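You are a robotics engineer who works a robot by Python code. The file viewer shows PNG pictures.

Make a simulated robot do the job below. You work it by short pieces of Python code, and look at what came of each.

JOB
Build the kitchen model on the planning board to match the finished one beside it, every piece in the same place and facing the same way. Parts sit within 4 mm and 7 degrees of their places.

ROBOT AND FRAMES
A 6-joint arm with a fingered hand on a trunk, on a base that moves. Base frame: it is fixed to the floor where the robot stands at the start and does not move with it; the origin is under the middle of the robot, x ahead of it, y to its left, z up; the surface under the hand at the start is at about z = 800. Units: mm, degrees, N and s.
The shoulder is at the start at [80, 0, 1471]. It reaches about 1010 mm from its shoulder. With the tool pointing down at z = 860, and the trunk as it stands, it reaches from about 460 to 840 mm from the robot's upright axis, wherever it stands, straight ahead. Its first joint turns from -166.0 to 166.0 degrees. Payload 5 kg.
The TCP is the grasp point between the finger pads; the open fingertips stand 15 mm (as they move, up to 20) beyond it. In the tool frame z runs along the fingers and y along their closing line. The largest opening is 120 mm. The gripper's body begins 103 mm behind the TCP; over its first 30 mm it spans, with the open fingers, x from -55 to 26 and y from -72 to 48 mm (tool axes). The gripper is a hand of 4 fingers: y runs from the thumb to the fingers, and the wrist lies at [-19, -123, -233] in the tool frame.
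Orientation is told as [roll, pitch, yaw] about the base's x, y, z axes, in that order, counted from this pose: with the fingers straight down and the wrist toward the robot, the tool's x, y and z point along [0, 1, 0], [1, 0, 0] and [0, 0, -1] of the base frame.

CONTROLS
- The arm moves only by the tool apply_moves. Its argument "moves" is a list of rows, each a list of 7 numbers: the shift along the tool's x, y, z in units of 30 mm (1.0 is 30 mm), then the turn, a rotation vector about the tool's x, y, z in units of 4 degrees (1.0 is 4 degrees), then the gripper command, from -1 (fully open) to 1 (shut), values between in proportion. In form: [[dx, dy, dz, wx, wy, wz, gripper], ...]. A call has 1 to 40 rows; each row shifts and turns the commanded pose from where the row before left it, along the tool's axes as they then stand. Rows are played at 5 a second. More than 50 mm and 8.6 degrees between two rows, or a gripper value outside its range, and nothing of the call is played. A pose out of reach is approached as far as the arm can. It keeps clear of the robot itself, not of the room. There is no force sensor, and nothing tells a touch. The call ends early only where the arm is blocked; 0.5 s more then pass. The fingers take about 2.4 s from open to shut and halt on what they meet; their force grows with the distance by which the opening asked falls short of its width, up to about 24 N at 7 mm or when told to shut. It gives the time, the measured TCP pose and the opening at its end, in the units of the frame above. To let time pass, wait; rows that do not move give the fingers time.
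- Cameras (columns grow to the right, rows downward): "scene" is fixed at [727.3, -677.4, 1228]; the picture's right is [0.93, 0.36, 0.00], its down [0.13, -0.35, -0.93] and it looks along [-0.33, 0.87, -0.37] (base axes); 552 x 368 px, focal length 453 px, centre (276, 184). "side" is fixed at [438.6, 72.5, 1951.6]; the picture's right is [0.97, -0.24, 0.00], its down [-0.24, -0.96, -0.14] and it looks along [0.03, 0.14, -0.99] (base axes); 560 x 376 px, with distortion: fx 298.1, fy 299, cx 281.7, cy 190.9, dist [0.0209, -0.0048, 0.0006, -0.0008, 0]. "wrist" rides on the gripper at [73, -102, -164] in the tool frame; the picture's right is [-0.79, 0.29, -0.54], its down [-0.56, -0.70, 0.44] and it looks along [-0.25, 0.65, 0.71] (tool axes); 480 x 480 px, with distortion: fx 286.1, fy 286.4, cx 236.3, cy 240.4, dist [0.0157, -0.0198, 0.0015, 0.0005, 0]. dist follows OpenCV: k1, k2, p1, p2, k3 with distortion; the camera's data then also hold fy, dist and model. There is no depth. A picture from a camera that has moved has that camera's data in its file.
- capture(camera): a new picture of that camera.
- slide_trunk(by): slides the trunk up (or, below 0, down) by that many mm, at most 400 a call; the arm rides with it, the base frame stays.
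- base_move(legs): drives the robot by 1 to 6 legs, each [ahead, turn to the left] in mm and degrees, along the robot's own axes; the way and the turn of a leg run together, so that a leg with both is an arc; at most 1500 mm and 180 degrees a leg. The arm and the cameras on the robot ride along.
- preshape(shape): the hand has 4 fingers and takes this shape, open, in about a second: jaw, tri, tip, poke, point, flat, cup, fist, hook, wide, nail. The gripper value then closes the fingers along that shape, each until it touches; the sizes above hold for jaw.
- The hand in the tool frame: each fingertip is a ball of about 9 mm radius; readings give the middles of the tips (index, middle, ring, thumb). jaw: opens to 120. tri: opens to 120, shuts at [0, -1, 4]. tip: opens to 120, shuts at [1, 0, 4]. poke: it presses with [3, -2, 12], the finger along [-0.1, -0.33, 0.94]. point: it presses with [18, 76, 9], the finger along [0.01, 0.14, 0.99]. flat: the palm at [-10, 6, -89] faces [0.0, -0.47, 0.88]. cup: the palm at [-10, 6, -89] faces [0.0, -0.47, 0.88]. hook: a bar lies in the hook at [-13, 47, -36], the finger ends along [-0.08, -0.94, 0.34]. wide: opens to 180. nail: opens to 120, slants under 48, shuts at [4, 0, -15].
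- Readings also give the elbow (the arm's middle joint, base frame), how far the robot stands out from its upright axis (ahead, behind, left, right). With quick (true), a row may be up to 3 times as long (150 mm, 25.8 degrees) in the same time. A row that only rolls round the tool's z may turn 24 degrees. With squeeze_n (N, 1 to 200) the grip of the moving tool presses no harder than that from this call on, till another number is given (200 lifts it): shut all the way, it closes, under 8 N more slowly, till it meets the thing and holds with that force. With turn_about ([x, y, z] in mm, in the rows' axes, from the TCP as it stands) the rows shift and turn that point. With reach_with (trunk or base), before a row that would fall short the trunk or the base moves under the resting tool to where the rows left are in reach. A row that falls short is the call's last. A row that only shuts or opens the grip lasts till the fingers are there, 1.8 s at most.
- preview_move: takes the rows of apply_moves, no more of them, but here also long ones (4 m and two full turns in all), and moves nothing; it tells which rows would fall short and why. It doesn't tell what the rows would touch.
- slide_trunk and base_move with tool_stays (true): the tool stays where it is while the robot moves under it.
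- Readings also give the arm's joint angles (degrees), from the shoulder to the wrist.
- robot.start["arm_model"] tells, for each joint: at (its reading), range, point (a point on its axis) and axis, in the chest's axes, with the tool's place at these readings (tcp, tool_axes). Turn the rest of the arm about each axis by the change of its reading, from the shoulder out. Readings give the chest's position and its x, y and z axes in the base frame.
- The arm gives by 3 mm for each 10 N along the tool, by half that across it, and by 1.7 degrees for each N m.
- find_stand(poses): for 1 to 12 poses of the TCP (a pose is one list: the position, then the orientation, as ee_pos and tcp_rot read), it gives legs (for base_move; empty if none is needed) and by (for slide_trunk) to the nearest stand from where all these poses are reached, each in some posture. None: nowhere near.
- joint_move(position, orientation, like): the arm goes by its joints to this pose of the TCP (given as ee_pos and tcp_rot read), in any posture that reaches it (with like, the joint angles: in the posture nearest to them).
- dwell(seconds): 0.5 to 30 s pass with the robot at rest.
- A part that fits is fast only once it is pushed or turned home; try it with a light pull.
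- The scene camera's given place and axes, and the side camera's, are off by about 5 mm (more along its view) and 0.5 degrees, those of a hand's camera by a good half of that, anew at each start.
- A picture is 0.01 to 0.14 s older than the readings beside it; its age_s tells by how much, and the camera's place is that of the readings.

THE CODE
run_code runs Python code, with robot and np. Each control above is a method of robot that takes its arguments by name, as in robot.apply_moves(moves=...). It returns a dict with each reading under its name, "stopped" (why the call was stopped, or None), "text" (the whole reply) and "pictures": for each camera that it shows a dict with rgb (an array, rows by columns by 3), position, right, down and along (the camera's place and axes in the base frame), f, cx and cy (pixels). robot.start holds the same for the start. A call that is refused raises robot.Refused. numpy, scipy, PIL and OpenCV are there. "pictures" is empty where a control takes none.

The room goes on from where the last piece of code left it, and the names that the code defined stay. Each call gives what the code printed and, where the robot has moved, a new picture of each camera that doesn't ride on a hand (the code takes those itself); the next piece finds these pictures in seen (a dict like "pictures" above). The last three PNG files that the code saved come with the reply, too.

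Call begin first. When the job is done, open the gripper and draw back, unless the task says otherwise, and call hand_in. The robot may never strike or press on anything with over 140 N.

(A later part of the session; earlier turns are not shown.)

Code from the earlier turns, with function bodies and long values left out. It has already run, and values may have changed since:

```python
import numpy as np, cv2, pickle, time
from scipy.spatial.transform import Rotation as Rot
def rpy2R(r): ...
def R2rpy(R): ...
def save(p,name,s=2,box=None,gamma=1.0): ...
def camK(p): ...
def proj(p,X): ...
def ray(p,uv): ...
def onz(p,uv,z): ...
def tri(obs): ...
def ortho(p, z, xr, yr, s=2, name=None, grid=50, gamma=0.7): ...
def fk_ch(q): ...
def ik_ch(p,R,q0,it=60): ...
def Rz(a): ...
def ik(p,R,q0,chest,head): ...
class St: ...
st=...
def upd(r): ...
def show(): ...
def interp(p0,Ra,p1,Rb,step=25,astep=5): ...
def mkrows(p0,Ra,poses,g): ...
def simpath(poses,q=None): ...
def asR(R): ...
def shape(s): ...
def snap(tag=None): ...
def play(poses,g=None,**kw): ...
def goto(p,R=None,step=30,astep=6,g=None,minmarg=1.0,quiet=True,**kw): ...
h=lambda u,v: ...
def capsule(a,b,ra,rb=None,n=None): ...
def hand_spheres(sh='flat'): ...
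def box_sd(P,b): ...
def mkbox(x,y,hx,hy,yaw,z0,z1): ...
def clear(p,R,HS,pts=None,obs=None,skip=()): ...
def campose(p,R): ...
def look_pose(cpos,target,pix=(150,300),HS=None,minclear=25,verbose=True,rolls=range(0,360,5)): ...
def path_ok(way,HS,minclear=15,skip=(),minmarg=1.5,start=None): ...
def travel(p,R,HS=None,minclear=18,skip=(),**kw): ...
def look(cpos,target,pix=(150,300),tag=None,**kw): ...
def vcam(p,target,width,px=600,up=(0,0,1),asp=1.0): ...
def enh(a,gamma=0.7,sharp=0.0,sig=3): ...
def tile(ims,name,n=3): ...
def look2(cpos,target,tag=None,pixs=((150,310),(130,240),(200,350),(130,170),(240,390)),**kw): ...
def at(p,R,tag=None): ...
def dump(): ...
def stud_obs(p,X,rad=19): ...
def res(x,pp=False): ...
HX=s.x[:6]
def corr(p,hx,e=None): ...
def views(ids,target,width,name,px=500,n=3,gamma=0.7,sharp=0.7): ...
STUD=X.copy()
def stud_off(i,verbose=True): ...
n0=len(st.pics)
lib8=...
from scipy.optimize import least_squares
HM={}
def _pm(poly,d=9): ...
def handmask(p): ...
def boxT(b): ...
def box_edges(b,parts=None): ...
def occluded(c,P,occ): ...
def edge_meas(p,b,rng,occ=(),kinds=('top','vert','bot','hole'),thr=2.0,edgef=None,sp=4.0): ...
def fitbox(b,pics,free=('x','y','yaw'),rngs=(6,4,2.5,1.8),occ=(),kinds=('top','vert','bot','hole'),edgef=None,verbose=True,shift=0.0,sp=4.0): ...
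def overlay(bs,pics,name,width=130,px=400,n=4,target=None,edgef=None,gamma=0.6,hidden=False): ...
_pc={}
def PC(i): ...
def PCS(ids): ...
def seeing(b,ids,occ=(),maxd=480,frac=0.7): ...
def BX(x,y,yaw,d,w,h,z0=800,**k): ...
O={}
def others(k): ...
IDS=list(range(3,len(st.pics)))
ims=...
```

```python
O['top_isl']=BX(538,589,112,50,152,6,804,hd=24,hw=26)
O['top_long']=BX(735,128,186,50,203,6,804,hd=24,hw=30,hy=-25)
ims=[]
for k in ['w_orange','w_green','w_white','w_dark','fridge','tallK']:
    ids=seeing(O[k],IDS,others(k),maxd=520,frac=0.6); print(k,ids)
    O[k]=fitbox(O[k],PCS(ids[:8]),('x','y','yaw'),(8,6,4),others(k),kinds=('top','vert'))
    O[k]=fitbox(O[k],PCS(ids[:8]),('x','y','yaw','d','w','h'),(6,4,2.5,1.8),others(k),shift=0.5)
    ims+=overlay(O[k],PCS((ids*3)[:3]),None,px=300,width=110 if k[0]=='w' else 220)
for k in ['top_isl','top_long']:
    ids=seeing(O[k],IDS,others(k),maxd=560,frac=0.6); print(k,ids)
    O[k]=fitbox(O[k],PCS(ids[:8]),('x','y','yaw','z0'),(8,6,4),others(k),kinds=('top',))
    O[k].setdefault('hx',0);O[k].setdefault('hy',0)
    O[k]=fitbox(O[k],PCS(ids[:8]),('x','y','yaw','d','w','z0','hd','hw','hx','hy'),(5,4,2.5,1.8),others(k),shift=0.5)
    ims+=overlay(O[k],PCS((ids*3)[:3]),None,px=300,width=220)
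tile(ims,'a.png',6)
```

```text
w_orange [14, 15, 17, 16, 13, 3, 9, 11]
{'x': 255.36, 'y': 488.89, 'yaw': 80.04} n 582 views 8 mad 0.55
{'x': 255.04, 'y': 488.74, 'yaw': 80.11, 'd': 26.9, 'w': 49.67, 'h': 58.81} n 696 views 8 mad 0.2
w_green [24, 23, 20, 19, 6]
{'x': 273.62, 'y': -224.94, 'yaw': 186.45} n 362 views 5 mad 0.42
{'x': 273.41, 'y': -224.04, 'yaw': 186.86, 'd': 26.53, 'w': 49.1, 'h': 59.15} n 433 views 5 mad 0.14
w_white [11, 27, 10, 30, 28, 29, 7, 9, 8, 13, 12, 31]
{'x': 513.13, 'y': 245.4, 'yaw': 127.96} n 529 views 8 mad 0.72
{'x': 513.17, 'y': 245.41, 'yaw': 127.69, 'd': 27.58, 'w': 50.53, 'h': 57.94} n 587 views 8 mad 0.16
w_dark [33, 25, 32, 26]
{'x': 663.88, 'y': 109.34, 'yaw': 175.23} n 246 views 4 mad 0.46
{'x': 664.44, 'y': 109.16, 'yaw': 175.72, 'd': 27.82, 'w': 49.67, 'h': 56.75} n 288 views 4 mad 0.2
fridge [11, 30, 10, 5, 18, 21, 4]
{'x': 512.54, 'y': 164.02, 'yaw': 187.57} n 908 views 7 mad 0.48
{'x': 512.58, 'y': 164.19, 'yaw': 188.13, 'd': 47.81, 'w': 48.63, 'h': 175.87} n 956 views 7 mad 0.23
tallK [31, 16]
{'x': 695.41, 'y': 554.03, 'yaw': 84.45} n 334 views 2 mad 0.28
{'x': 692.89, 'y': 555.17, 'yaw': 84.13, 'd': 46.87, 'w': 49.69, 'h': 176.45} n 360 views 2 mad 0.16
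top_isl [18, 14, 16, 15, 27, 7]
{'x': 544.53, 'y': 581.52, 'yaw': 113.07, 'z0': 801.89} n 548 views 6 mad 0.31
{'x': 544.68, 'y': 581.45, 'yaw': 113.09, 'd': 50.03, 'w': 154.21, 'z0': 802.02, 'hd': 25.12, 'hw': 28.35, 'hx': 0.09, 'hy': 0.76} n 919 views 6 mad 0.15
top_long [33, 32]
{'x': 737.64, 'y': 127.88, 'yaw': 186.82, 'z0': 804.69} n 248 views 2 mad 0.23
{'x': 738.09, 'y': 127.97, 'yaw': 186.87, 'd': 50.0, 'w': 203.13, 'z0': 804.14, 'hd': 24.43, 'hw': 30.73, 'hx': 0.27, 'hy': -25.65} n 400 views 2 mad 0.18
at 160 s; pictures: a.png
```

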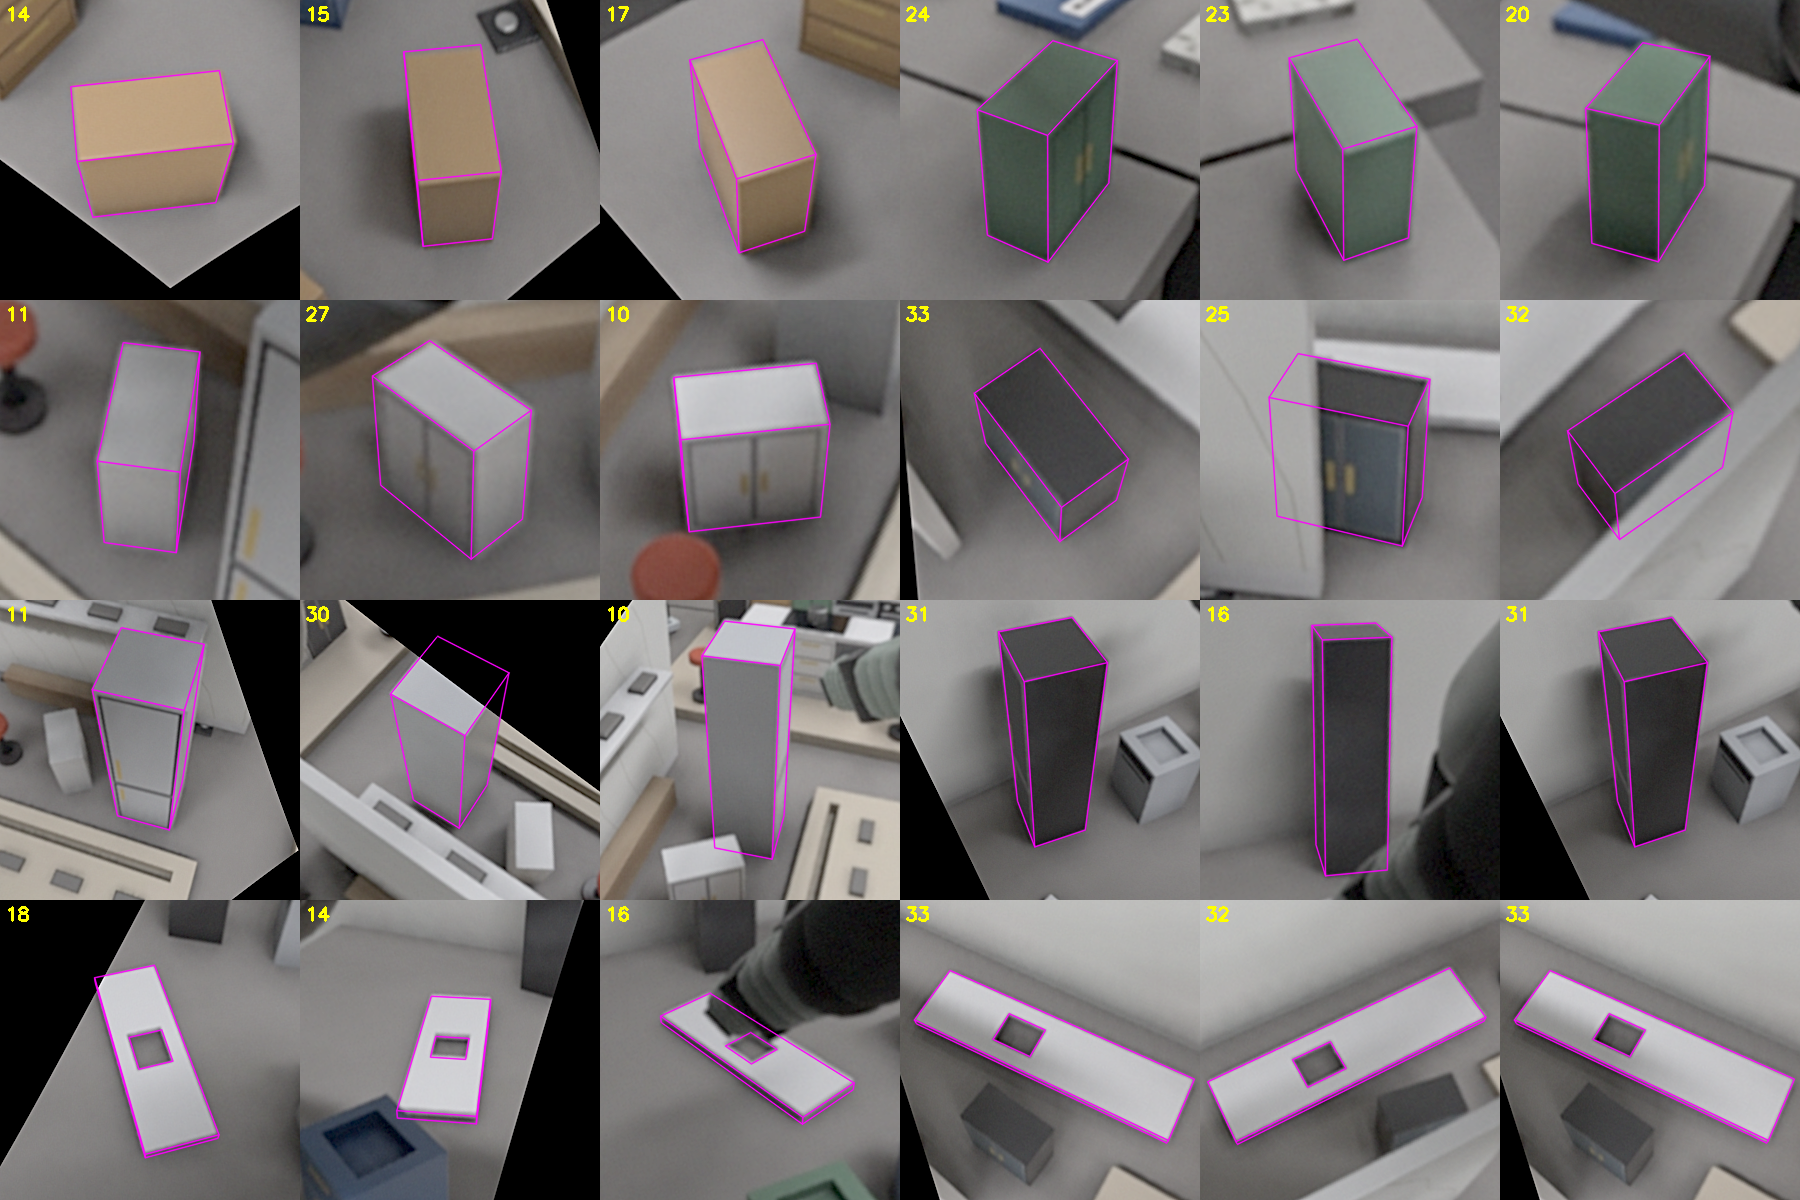

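```python
views([14,7,27,18,15,31],[510,565,805],120,'a.png',px=500)
BA=5.92; BU=Rz(BA)[:,0]; BV=Rz(BA)[:,1]
B0=STUD[:6].mean(0); B0[2]=0; print(B0)
def toB(P): P=np.asarray(P,float); return (P-B0)@Rz(BA)
def frB(u,v,z): return B0+Rz(BA)@np.array([u,v,z],float)
print(toB(STUD))
c=frB(-71,0,0)
board=BX(c[0],c[1],BA,244,338,14,800,hd=10,hw=308,hx=100,hy=0)
ids=[4,7,8,9,10,11,12,13,27,28]
occ=list(O.values())
board=fitbox(board,PCS(ids),('x','y','yaw','d','w','h','hd','hw','hx','hy'),(5,3,2,1.5),occ,kinds=('top','hole'),shift=0.5,sp=6)
print('board in B',toB([board['x'],board['y'],0]),'slot u',toB([board['x'],board['y'],0])[0]+board['hx'])
def studs_edges(b):
    E=[]
    for X in STUD[:9]:
        E+=box_edges(BX(X[0]+b['x'],X[1]+b['y'],BA,b['d'],b['w'],b['h'],b['z0']))
    return E
sb=fitbox(dict(x=0,y=0,d=13,w=23,h=3,z0=814),PCS(ids),('x','y','d','w','h','z0'),(2.5,2,1.5),occ,edgef=studs_edges,shift=0.5,sp=3)
ims=overlay(board,PCS([7,11,28,27]),None,width=110,px=450,target=frB(10,110,815))+overlay(sb,PCS([7,12,9,13]),None,width=60,px=450,target=STUD[7],edgef=studs_edges)
tile(ims,'b.png',4)
O['panel']=BX(589,260,186.6,8,304,205,803)
ids=[4,5,11,18,29,30,31,7,28,10,32]
O['panel']=fitbox(O['panel'],PCS(ids),('x','y','yaw','d','w','h','z0','rx','ry') if O['panel'].update(rx=0,ry=0) is None else 0,(6,4,2.5,1.8),others('panel'),shift=0.5,sp=6)
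overlay(O['panel'],PCS([5,11,18,29,30,31]),'c.png',width=400,px=600,n=3)
```

```text
[407.87 269.07   0.  ]
[[  -0.04  127.9   815.42]
 [   0.03   76.6   815.57]
 [   0.08   25.45  815.48]
 [  -0.02  -25.55  815.66]
 [  -0.01  -76.62  815.71]
 [  -0.04 -127.78  815.83]
 [-115.23   51.02  815.58]
 [-115.25   -0.13  815.7 ]
 [-115.23  -51.34  815.82]
 [-175.42  104.9   816.4 ]
 [-175.53 -105.46  816.7 ]]
{'x': 331.46, 'y': 260.72, 'yaw': 5.98, 'd': 247.89, 'w': 341.24, 'h': 14.01, 'hd': 8.41, 'hw': 308.2, 'hx': 105.94, 'hy': 0.08} n 2297 views 10 mad 0.11
board in B [-76.86  -0.43   0.  ] slot u 29.074851957985942
{'x': -0.12, 'y': -0.15, 'd': 13.03, 'w': 24.99, 'h': 0.55, 'z0': 815.39} n 3079 views 10 mad 0.18
{'x': 597.2, 'y': 258.36, 'yaw': 185.97, 'd': 0.05, 'w': 307.42, 'h': 210.01, 'z0': 797.51, 'rx': -0.01, 'ry': 1.93} n 982 views 11 mad 0.13
at 160 s; pictures: a.png, b.png, c.png
```

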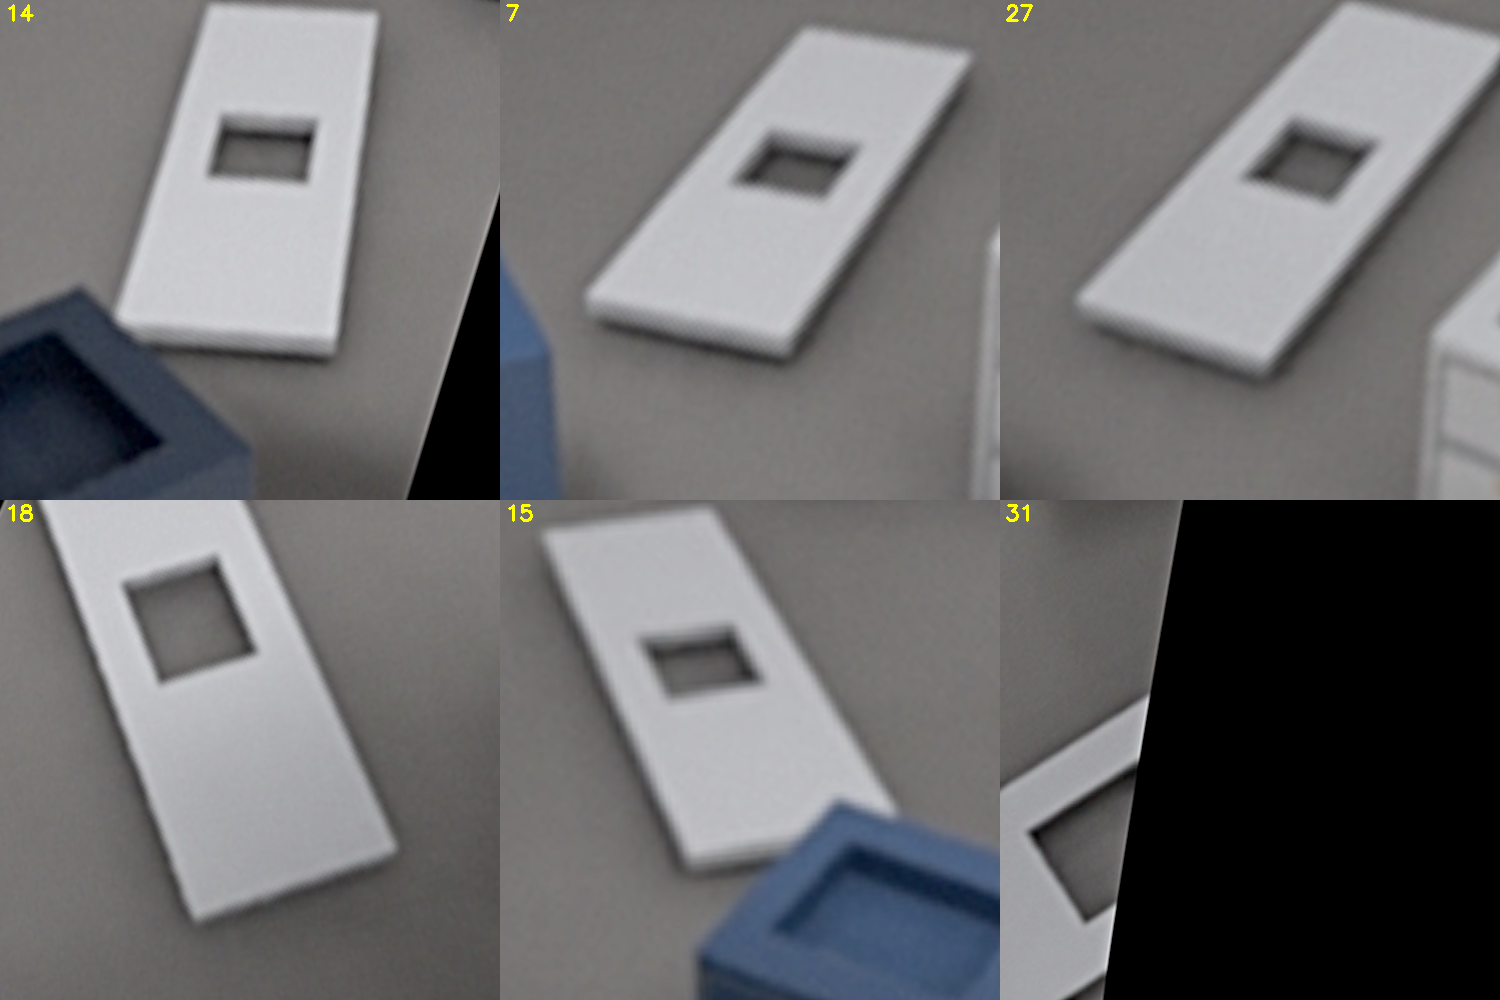

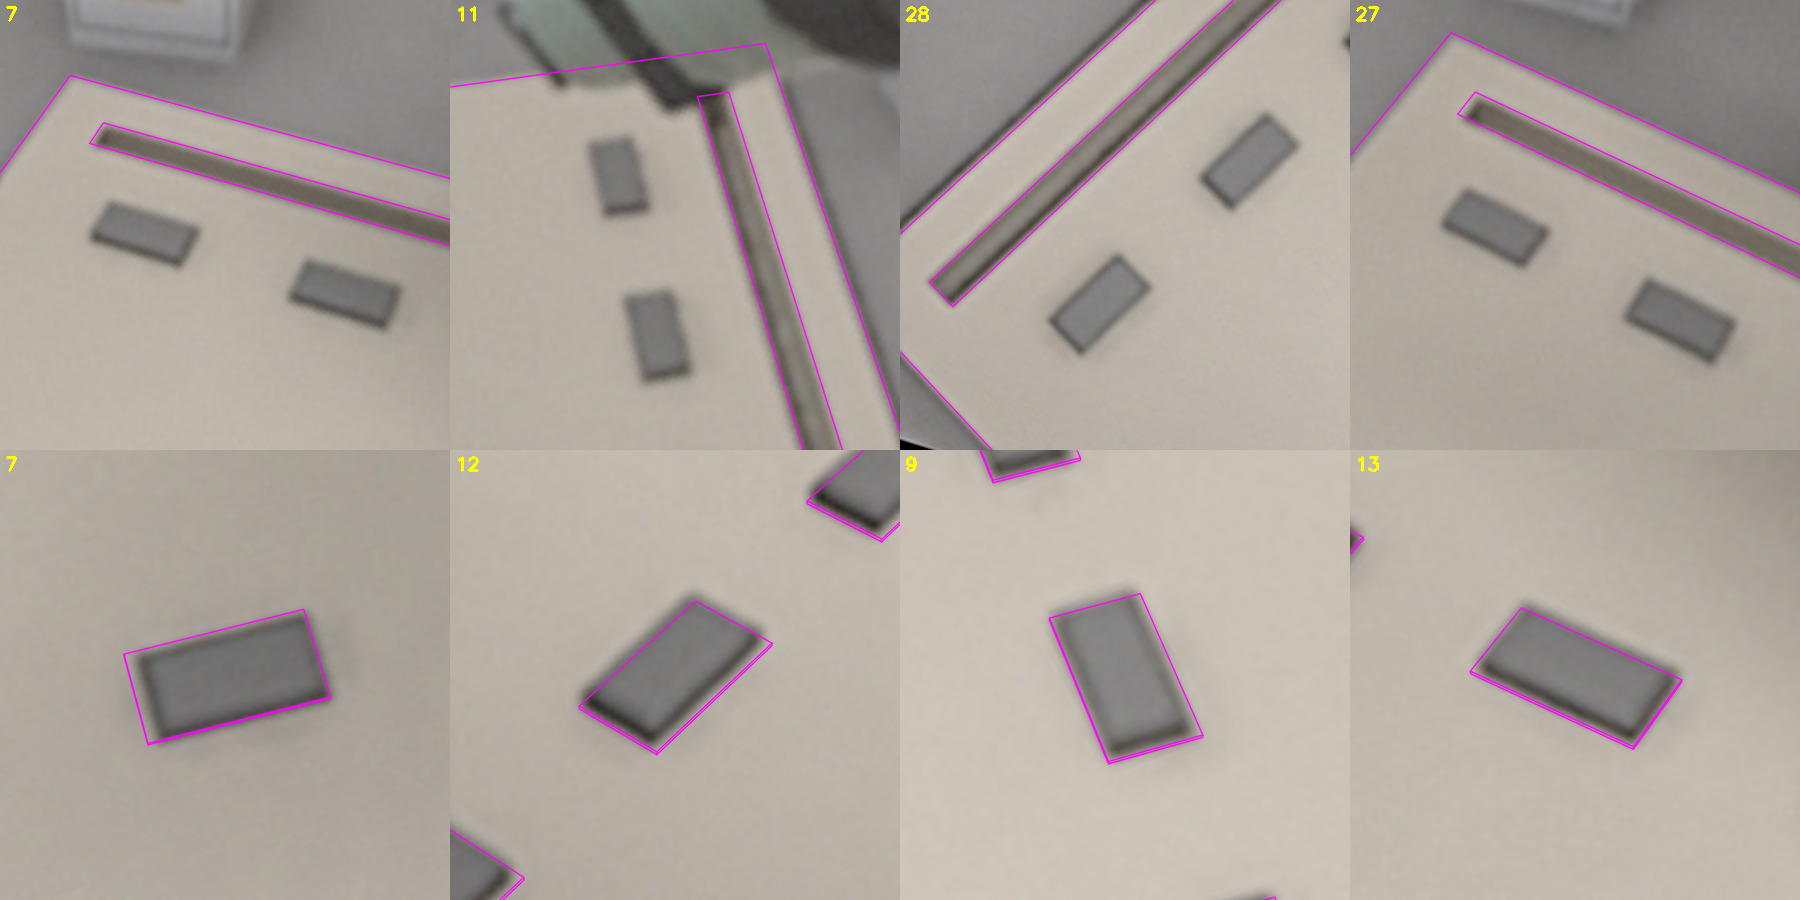

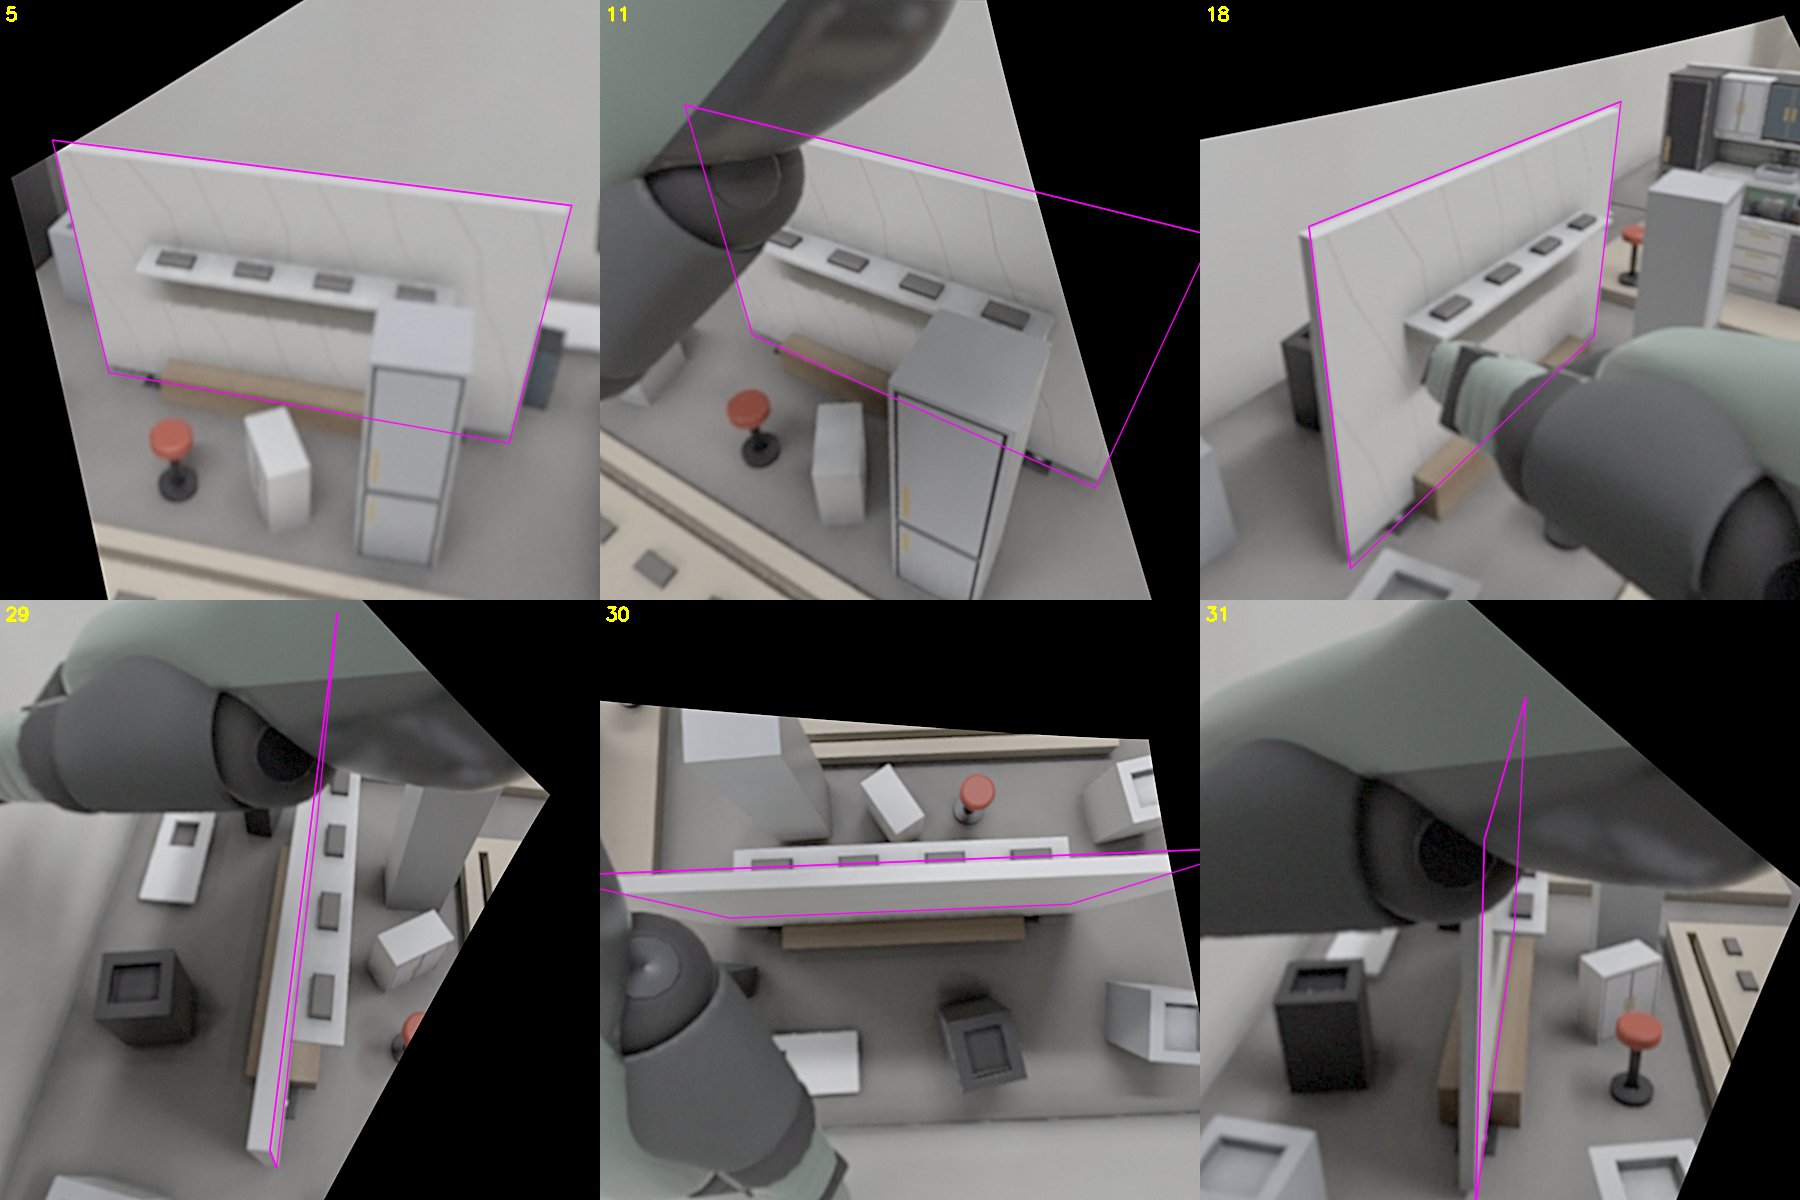

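```python
def panel_edges(b):
    E=box_edges(b); R,c=boxT(b)
    o=c+R@np.array([b['d']/2+b['ld']/2,b.get('ly',0),b['lz']-b['lh']])
    L=dict(b); L.update(x=o[0],y=o[1],z0=o[2],d=b['ld'],w=b['lw'],h=b['lh'])
    for e in box_edges(L):
        mid=((e[0]+e[1])/2-o)@R
        if mid[0]<-b['ld']/2+0.1: continue
        E.append(e[:4]+('ledge',))
    return E
pn=BX(600,259,186,7,306,203,804,rx=0,ry=1.9,ld=28,lw=203,lz=120,lh=4,ly=0)
ids=[4,5,11,18,29,30,31,7,28,10,32]
overlay(pn,PCS([5,11,18,29,30,31]),'c.png',width=330,px=600,n=3,edgef=panel_edges)
# reference model
rb=BX(530,-90,93,248,341,14,800)
rb=fitbox(rb,PCS([4,5,8,19,20,21,22,24,25,26,32,33,34,35]),('x','y','yaw'),(10,8,5,3,2),list(O.values()),kinds=('top',),shift=0.5,sp=6)
overlay(rb,PCS([5,20,21,25,32,33]),'a.png',width=480,px=600,n=3)
```

```text
{'x': 527.92, 'y': -89.06, 'yaw': 93.77} n 841 views 14 mad 0.11
at 160 s; pictures: c.png, a.png
```

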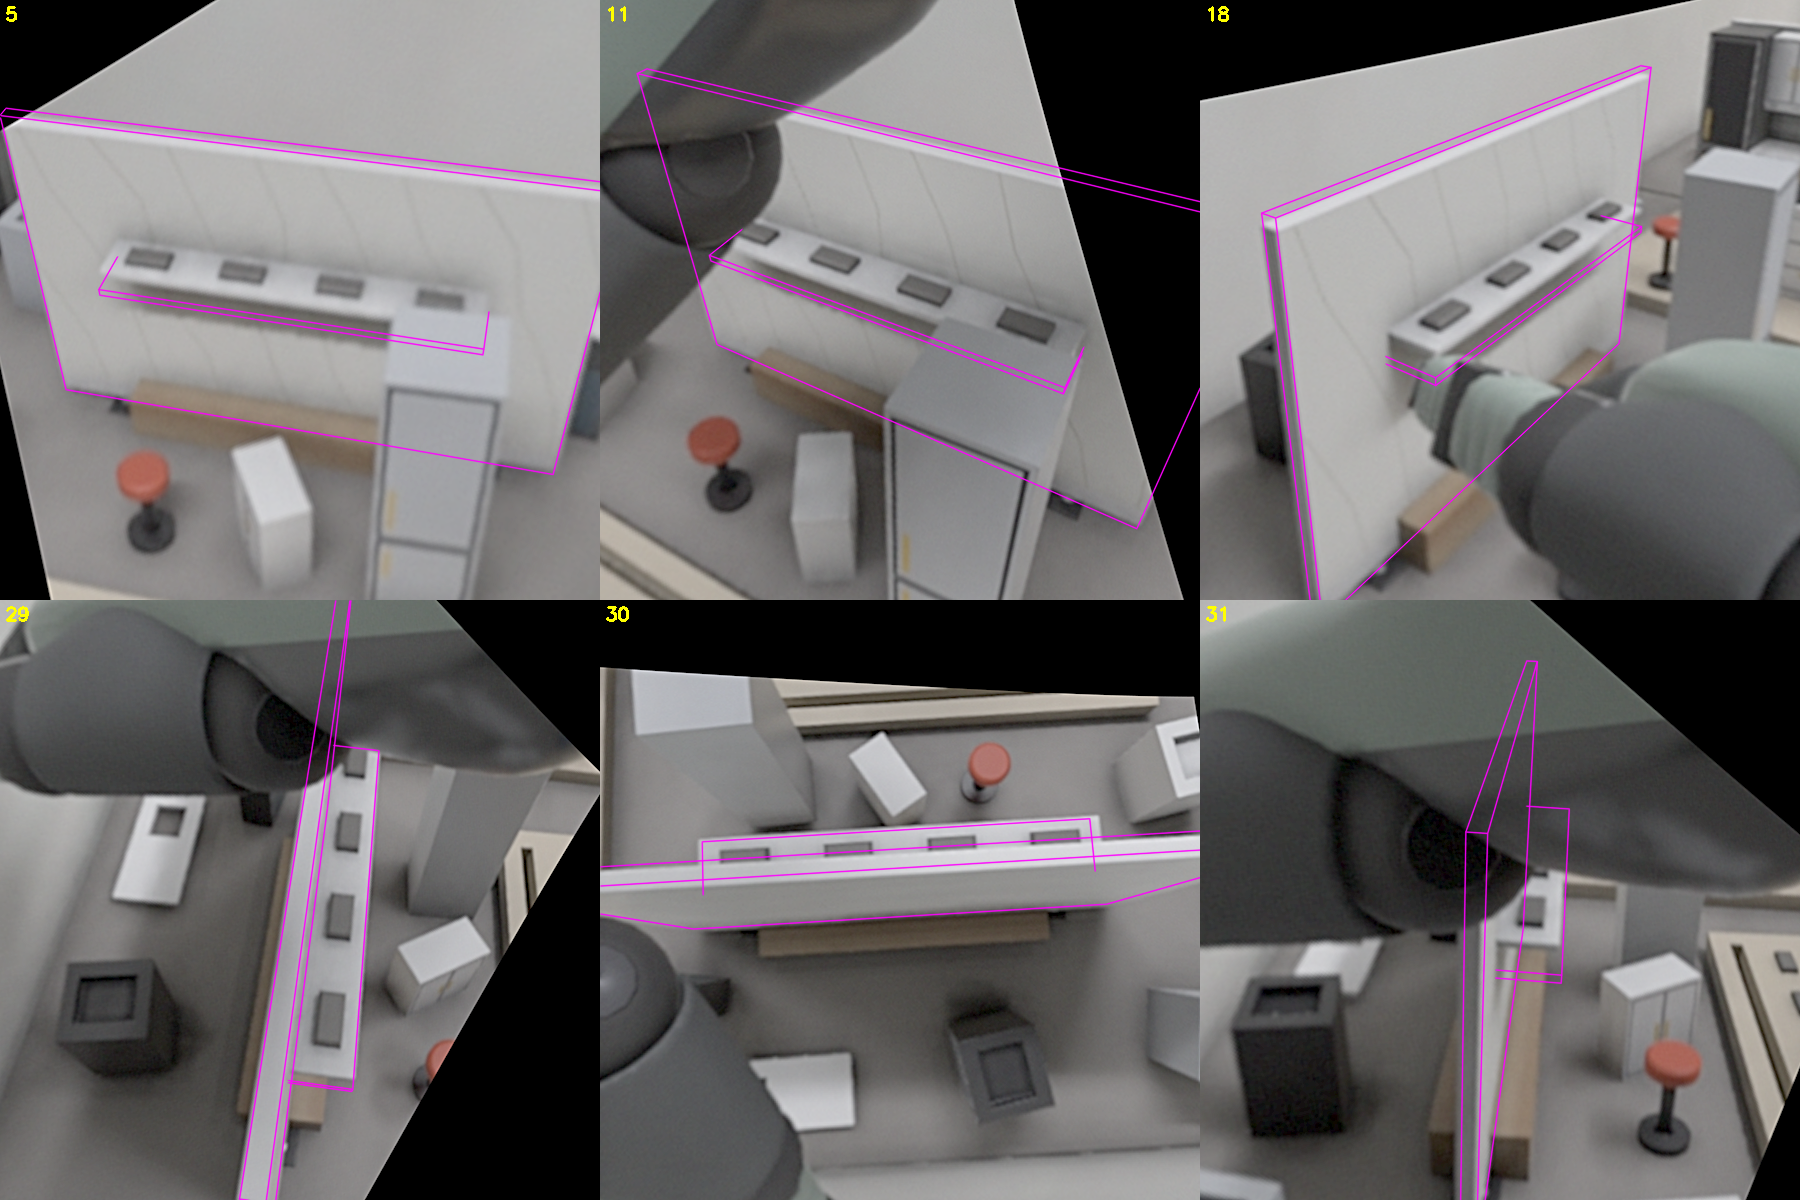

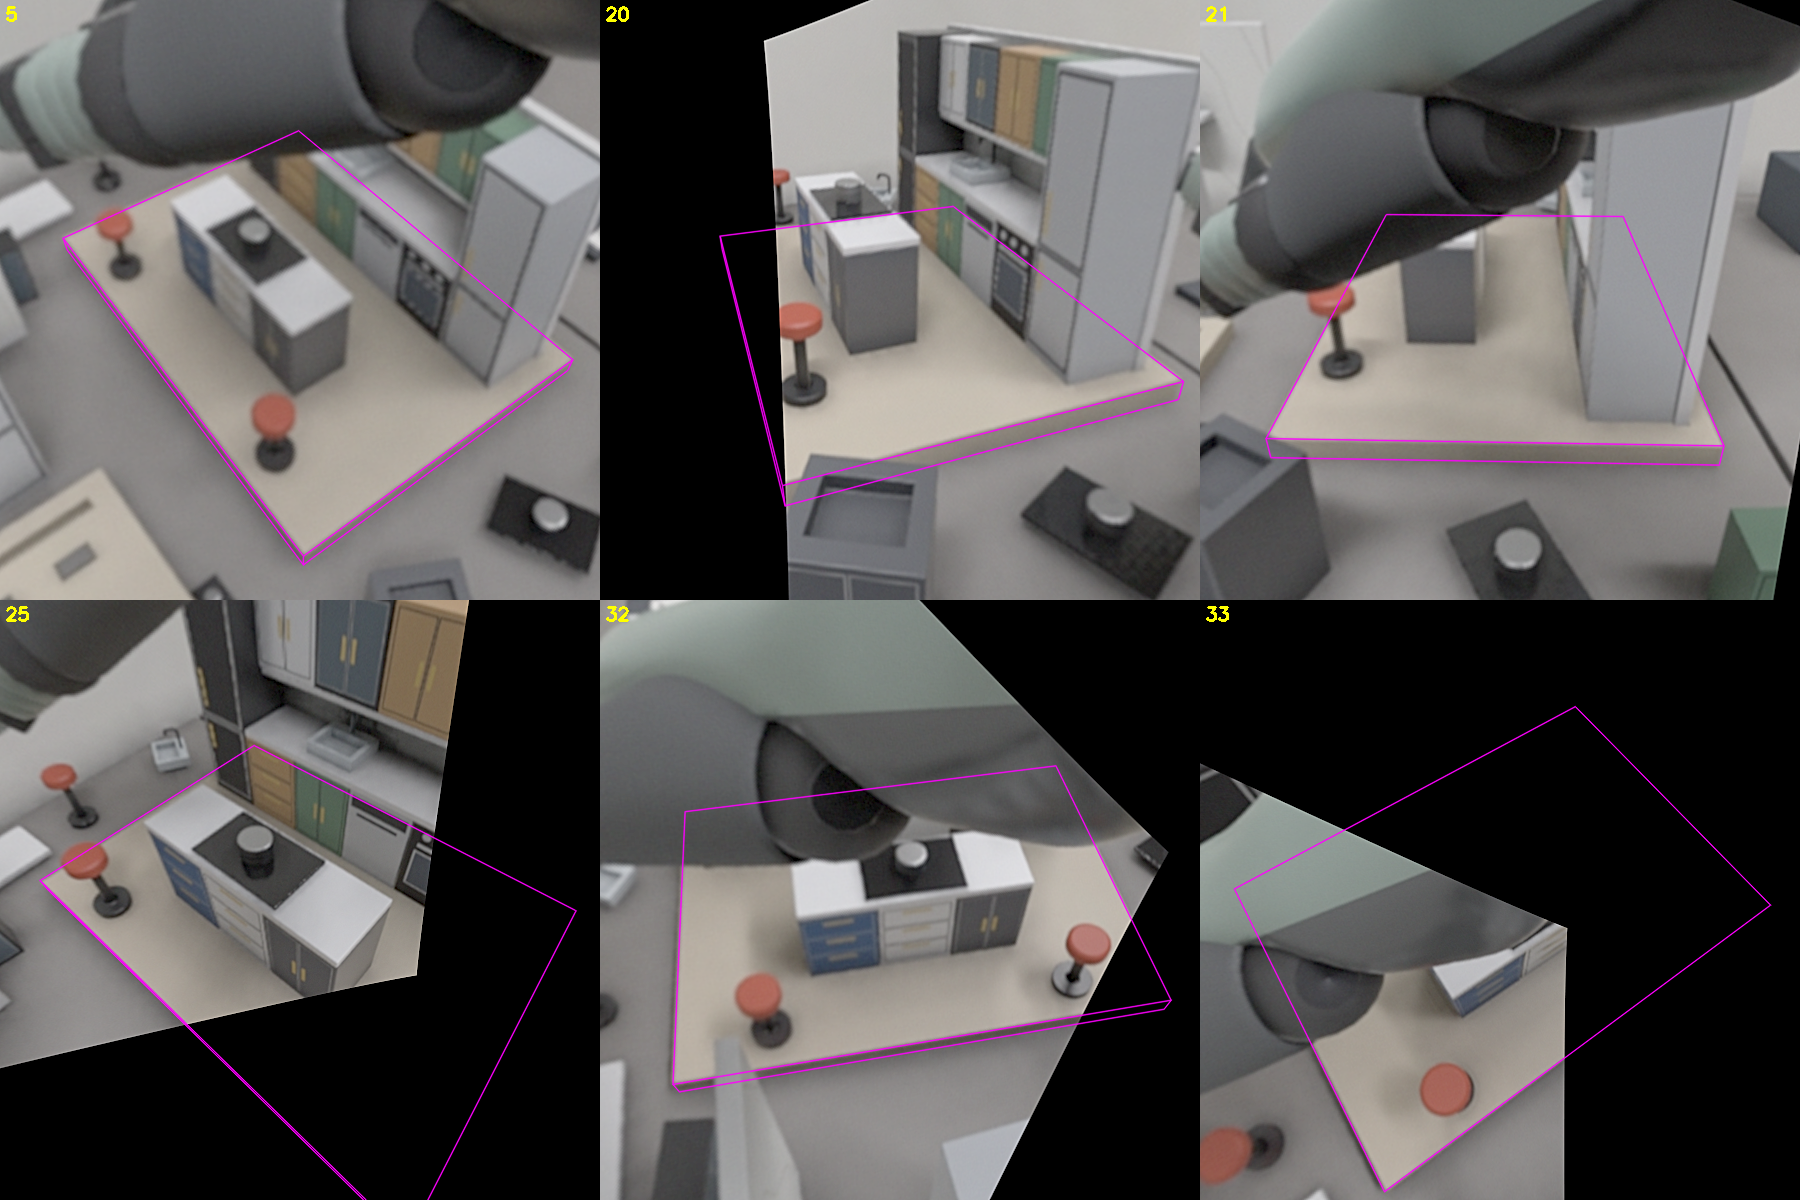

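```python
pn=BX(601,259,186,8,306,199,804,rx=0,ry=1.2,ld=28,lw=203,lz=131,lh=4,ly=0)
ids=[4,5,11,18,29,30,31,7,28,10,32]
pn=fitbox(pn,PCS(ids),('x','y','yaw','h','ry','lz'),(4,3,2),others('panel'),kinds=('top','vert','bot','ledge'),edgef=panel_edges,shift=0.5,sp=6)
pn=fitbox(pn,PCS(ids),('x','y','yaw','h','ry','lz','d','w','z0','ld','lw','ly'),(2,1.5),others('panel'),kinds=('top','vert','bot','ledge'),edgef=panel_edges,shift=0.5,sp=6)
overlay(pn,PCS([5,11,18,29,30,31]),'c.png',width=330,px=600,n=3,edgef=panel_edges)
O['panel']=pn
RA=rb['yaw']-180; RB0=np.array([rb['x'],rb['y'],0])+Rz(RA)@np.array([76.86,0.0,0])
def toRB(P): return (np.asarray(P,float)-RB0)@Rz(RA)
def frRB(u,v,z): return RB0+Rz(RA)@np.array([u,v,z],float)
def RBX(u,v,d,w,h,z0,**k): c=frRB(u,v,0); return BX(c[0],c[1],RA+180,d,w,h,z0,**k)
RF={'fridge':RBX(0,-127.5,48,50,176,814),'tallK':RBX(0,127.5,48,50,176,814),'panel':RBX(29,0,8,306,199,805),'top':RBX(0,0,50,203,4,885),
 'wall':RBX(11,0,27,203,58,935),'isl':RBX(-115,0,48,152,71,814),'itop':RBX(-115,0,50,154,4,885),'hob':RBX(-115,0,42,62,2,889),'sink':RBX(0,25.5,34,38,8,889),'base':RBX(0,0,48,203,70,814)}
rids=[5,6,19,20,21,22,23,24,25,26,32,34,35]
ims=[]
for k,fr in (('fridge',('x','y','h')),('tallK',('x','y','h')),('panel',('x','y','h')),('top',('x','y','z0')),('wall',('x','y','z0','h')),('itop',('x','y','z0','w','d')),('hob',('x','y','z0','w','d')),('sink',('x','y','h','w','d'))):
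    oc=[b for kk,b in RF.items() if kk!=k]
    RF[k]=fitbox(RF[k],PCS(rids),fr,(4,3,2,1.5),oc,shift=0.5); b=RF[k]
    print('   ',k,toRB([b['x'],b['y'],0])[:2],'top z',round(b['z0']+b['h'],1))
overlay(list(RF.values()),PCS([6,20,35,25]),'a.png',width=330,px=900,n=2,target=frRB(-30,0,900))
```

```text
{'x': 601.18, 'y': 258.64, 'yaw': 185.93, 'h': 198.55, 'ry': 2.08, 'lz': 132.54} n 1579 views 11 mad 0.35
{'x': 600.73, 'y': 258.67, 'yaw': 185.92, 'h': 196.42, 'ry': 1.88, 'lz': 130.31, 'd': 8.44, 'w': 306.98, 'z0': 805.88, 'ld': 27.04, 'lw': 199.96, 'ly': 0.05} n 1522 views 11 mad 0.24
{'x': 406.18, 'y': -173.16, 'h': 177.39} n 1168 views 9 mad 0.29
    fridge [  -0.94 -127.  ] top z 991.4
{'x': 661.71, 'y': -158.42, 'h': 177.68} n 744 views 8 mad 0.23
    tallK [  1.14 128.95] top z 991.7
{'x': 535.14, 'y': -194.52, 'h': 195.74} n 818 views 11 mad 0.16
    panel [28.85  0.28] top z 1000.7
{'x': 532.11, 'y': -163.14, 'z0': 888.6} n 895 views 10 mad 0.18
    top [-2.66 -0.68] top z 892.6
{'x': 533.24, 'y': -175.37, 'z0': 933.47, 'h': 58.08} n 785 views 9 mad 0.19
    wall [ 9.62 -0.35] top z 991.6
{'x': 525.33, 'y': -50.33, 'z0': 887.18, 'w': 152.64, 'd': 49.49} n 910 views 11 mad 0.23
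    itop [-115.68   -0.04] top z 891.2
{'x': 525.35, 'y': -50.32, 'z0': 892.19, 'w': 65.27, 'd': 42.19} n 507 views 10 mad 0.18
    hob [-115.68   -0.01] top z 894.2
{'x': 559.47, 'y': -166.12, 'h': 4.46, 'w': 39.74, 'd': 40.16} n 234 views 8 mad 0.17
    sink [ 2.1  26.42] top z 893.5
at 160 s; pictures: c.png, a.png
```

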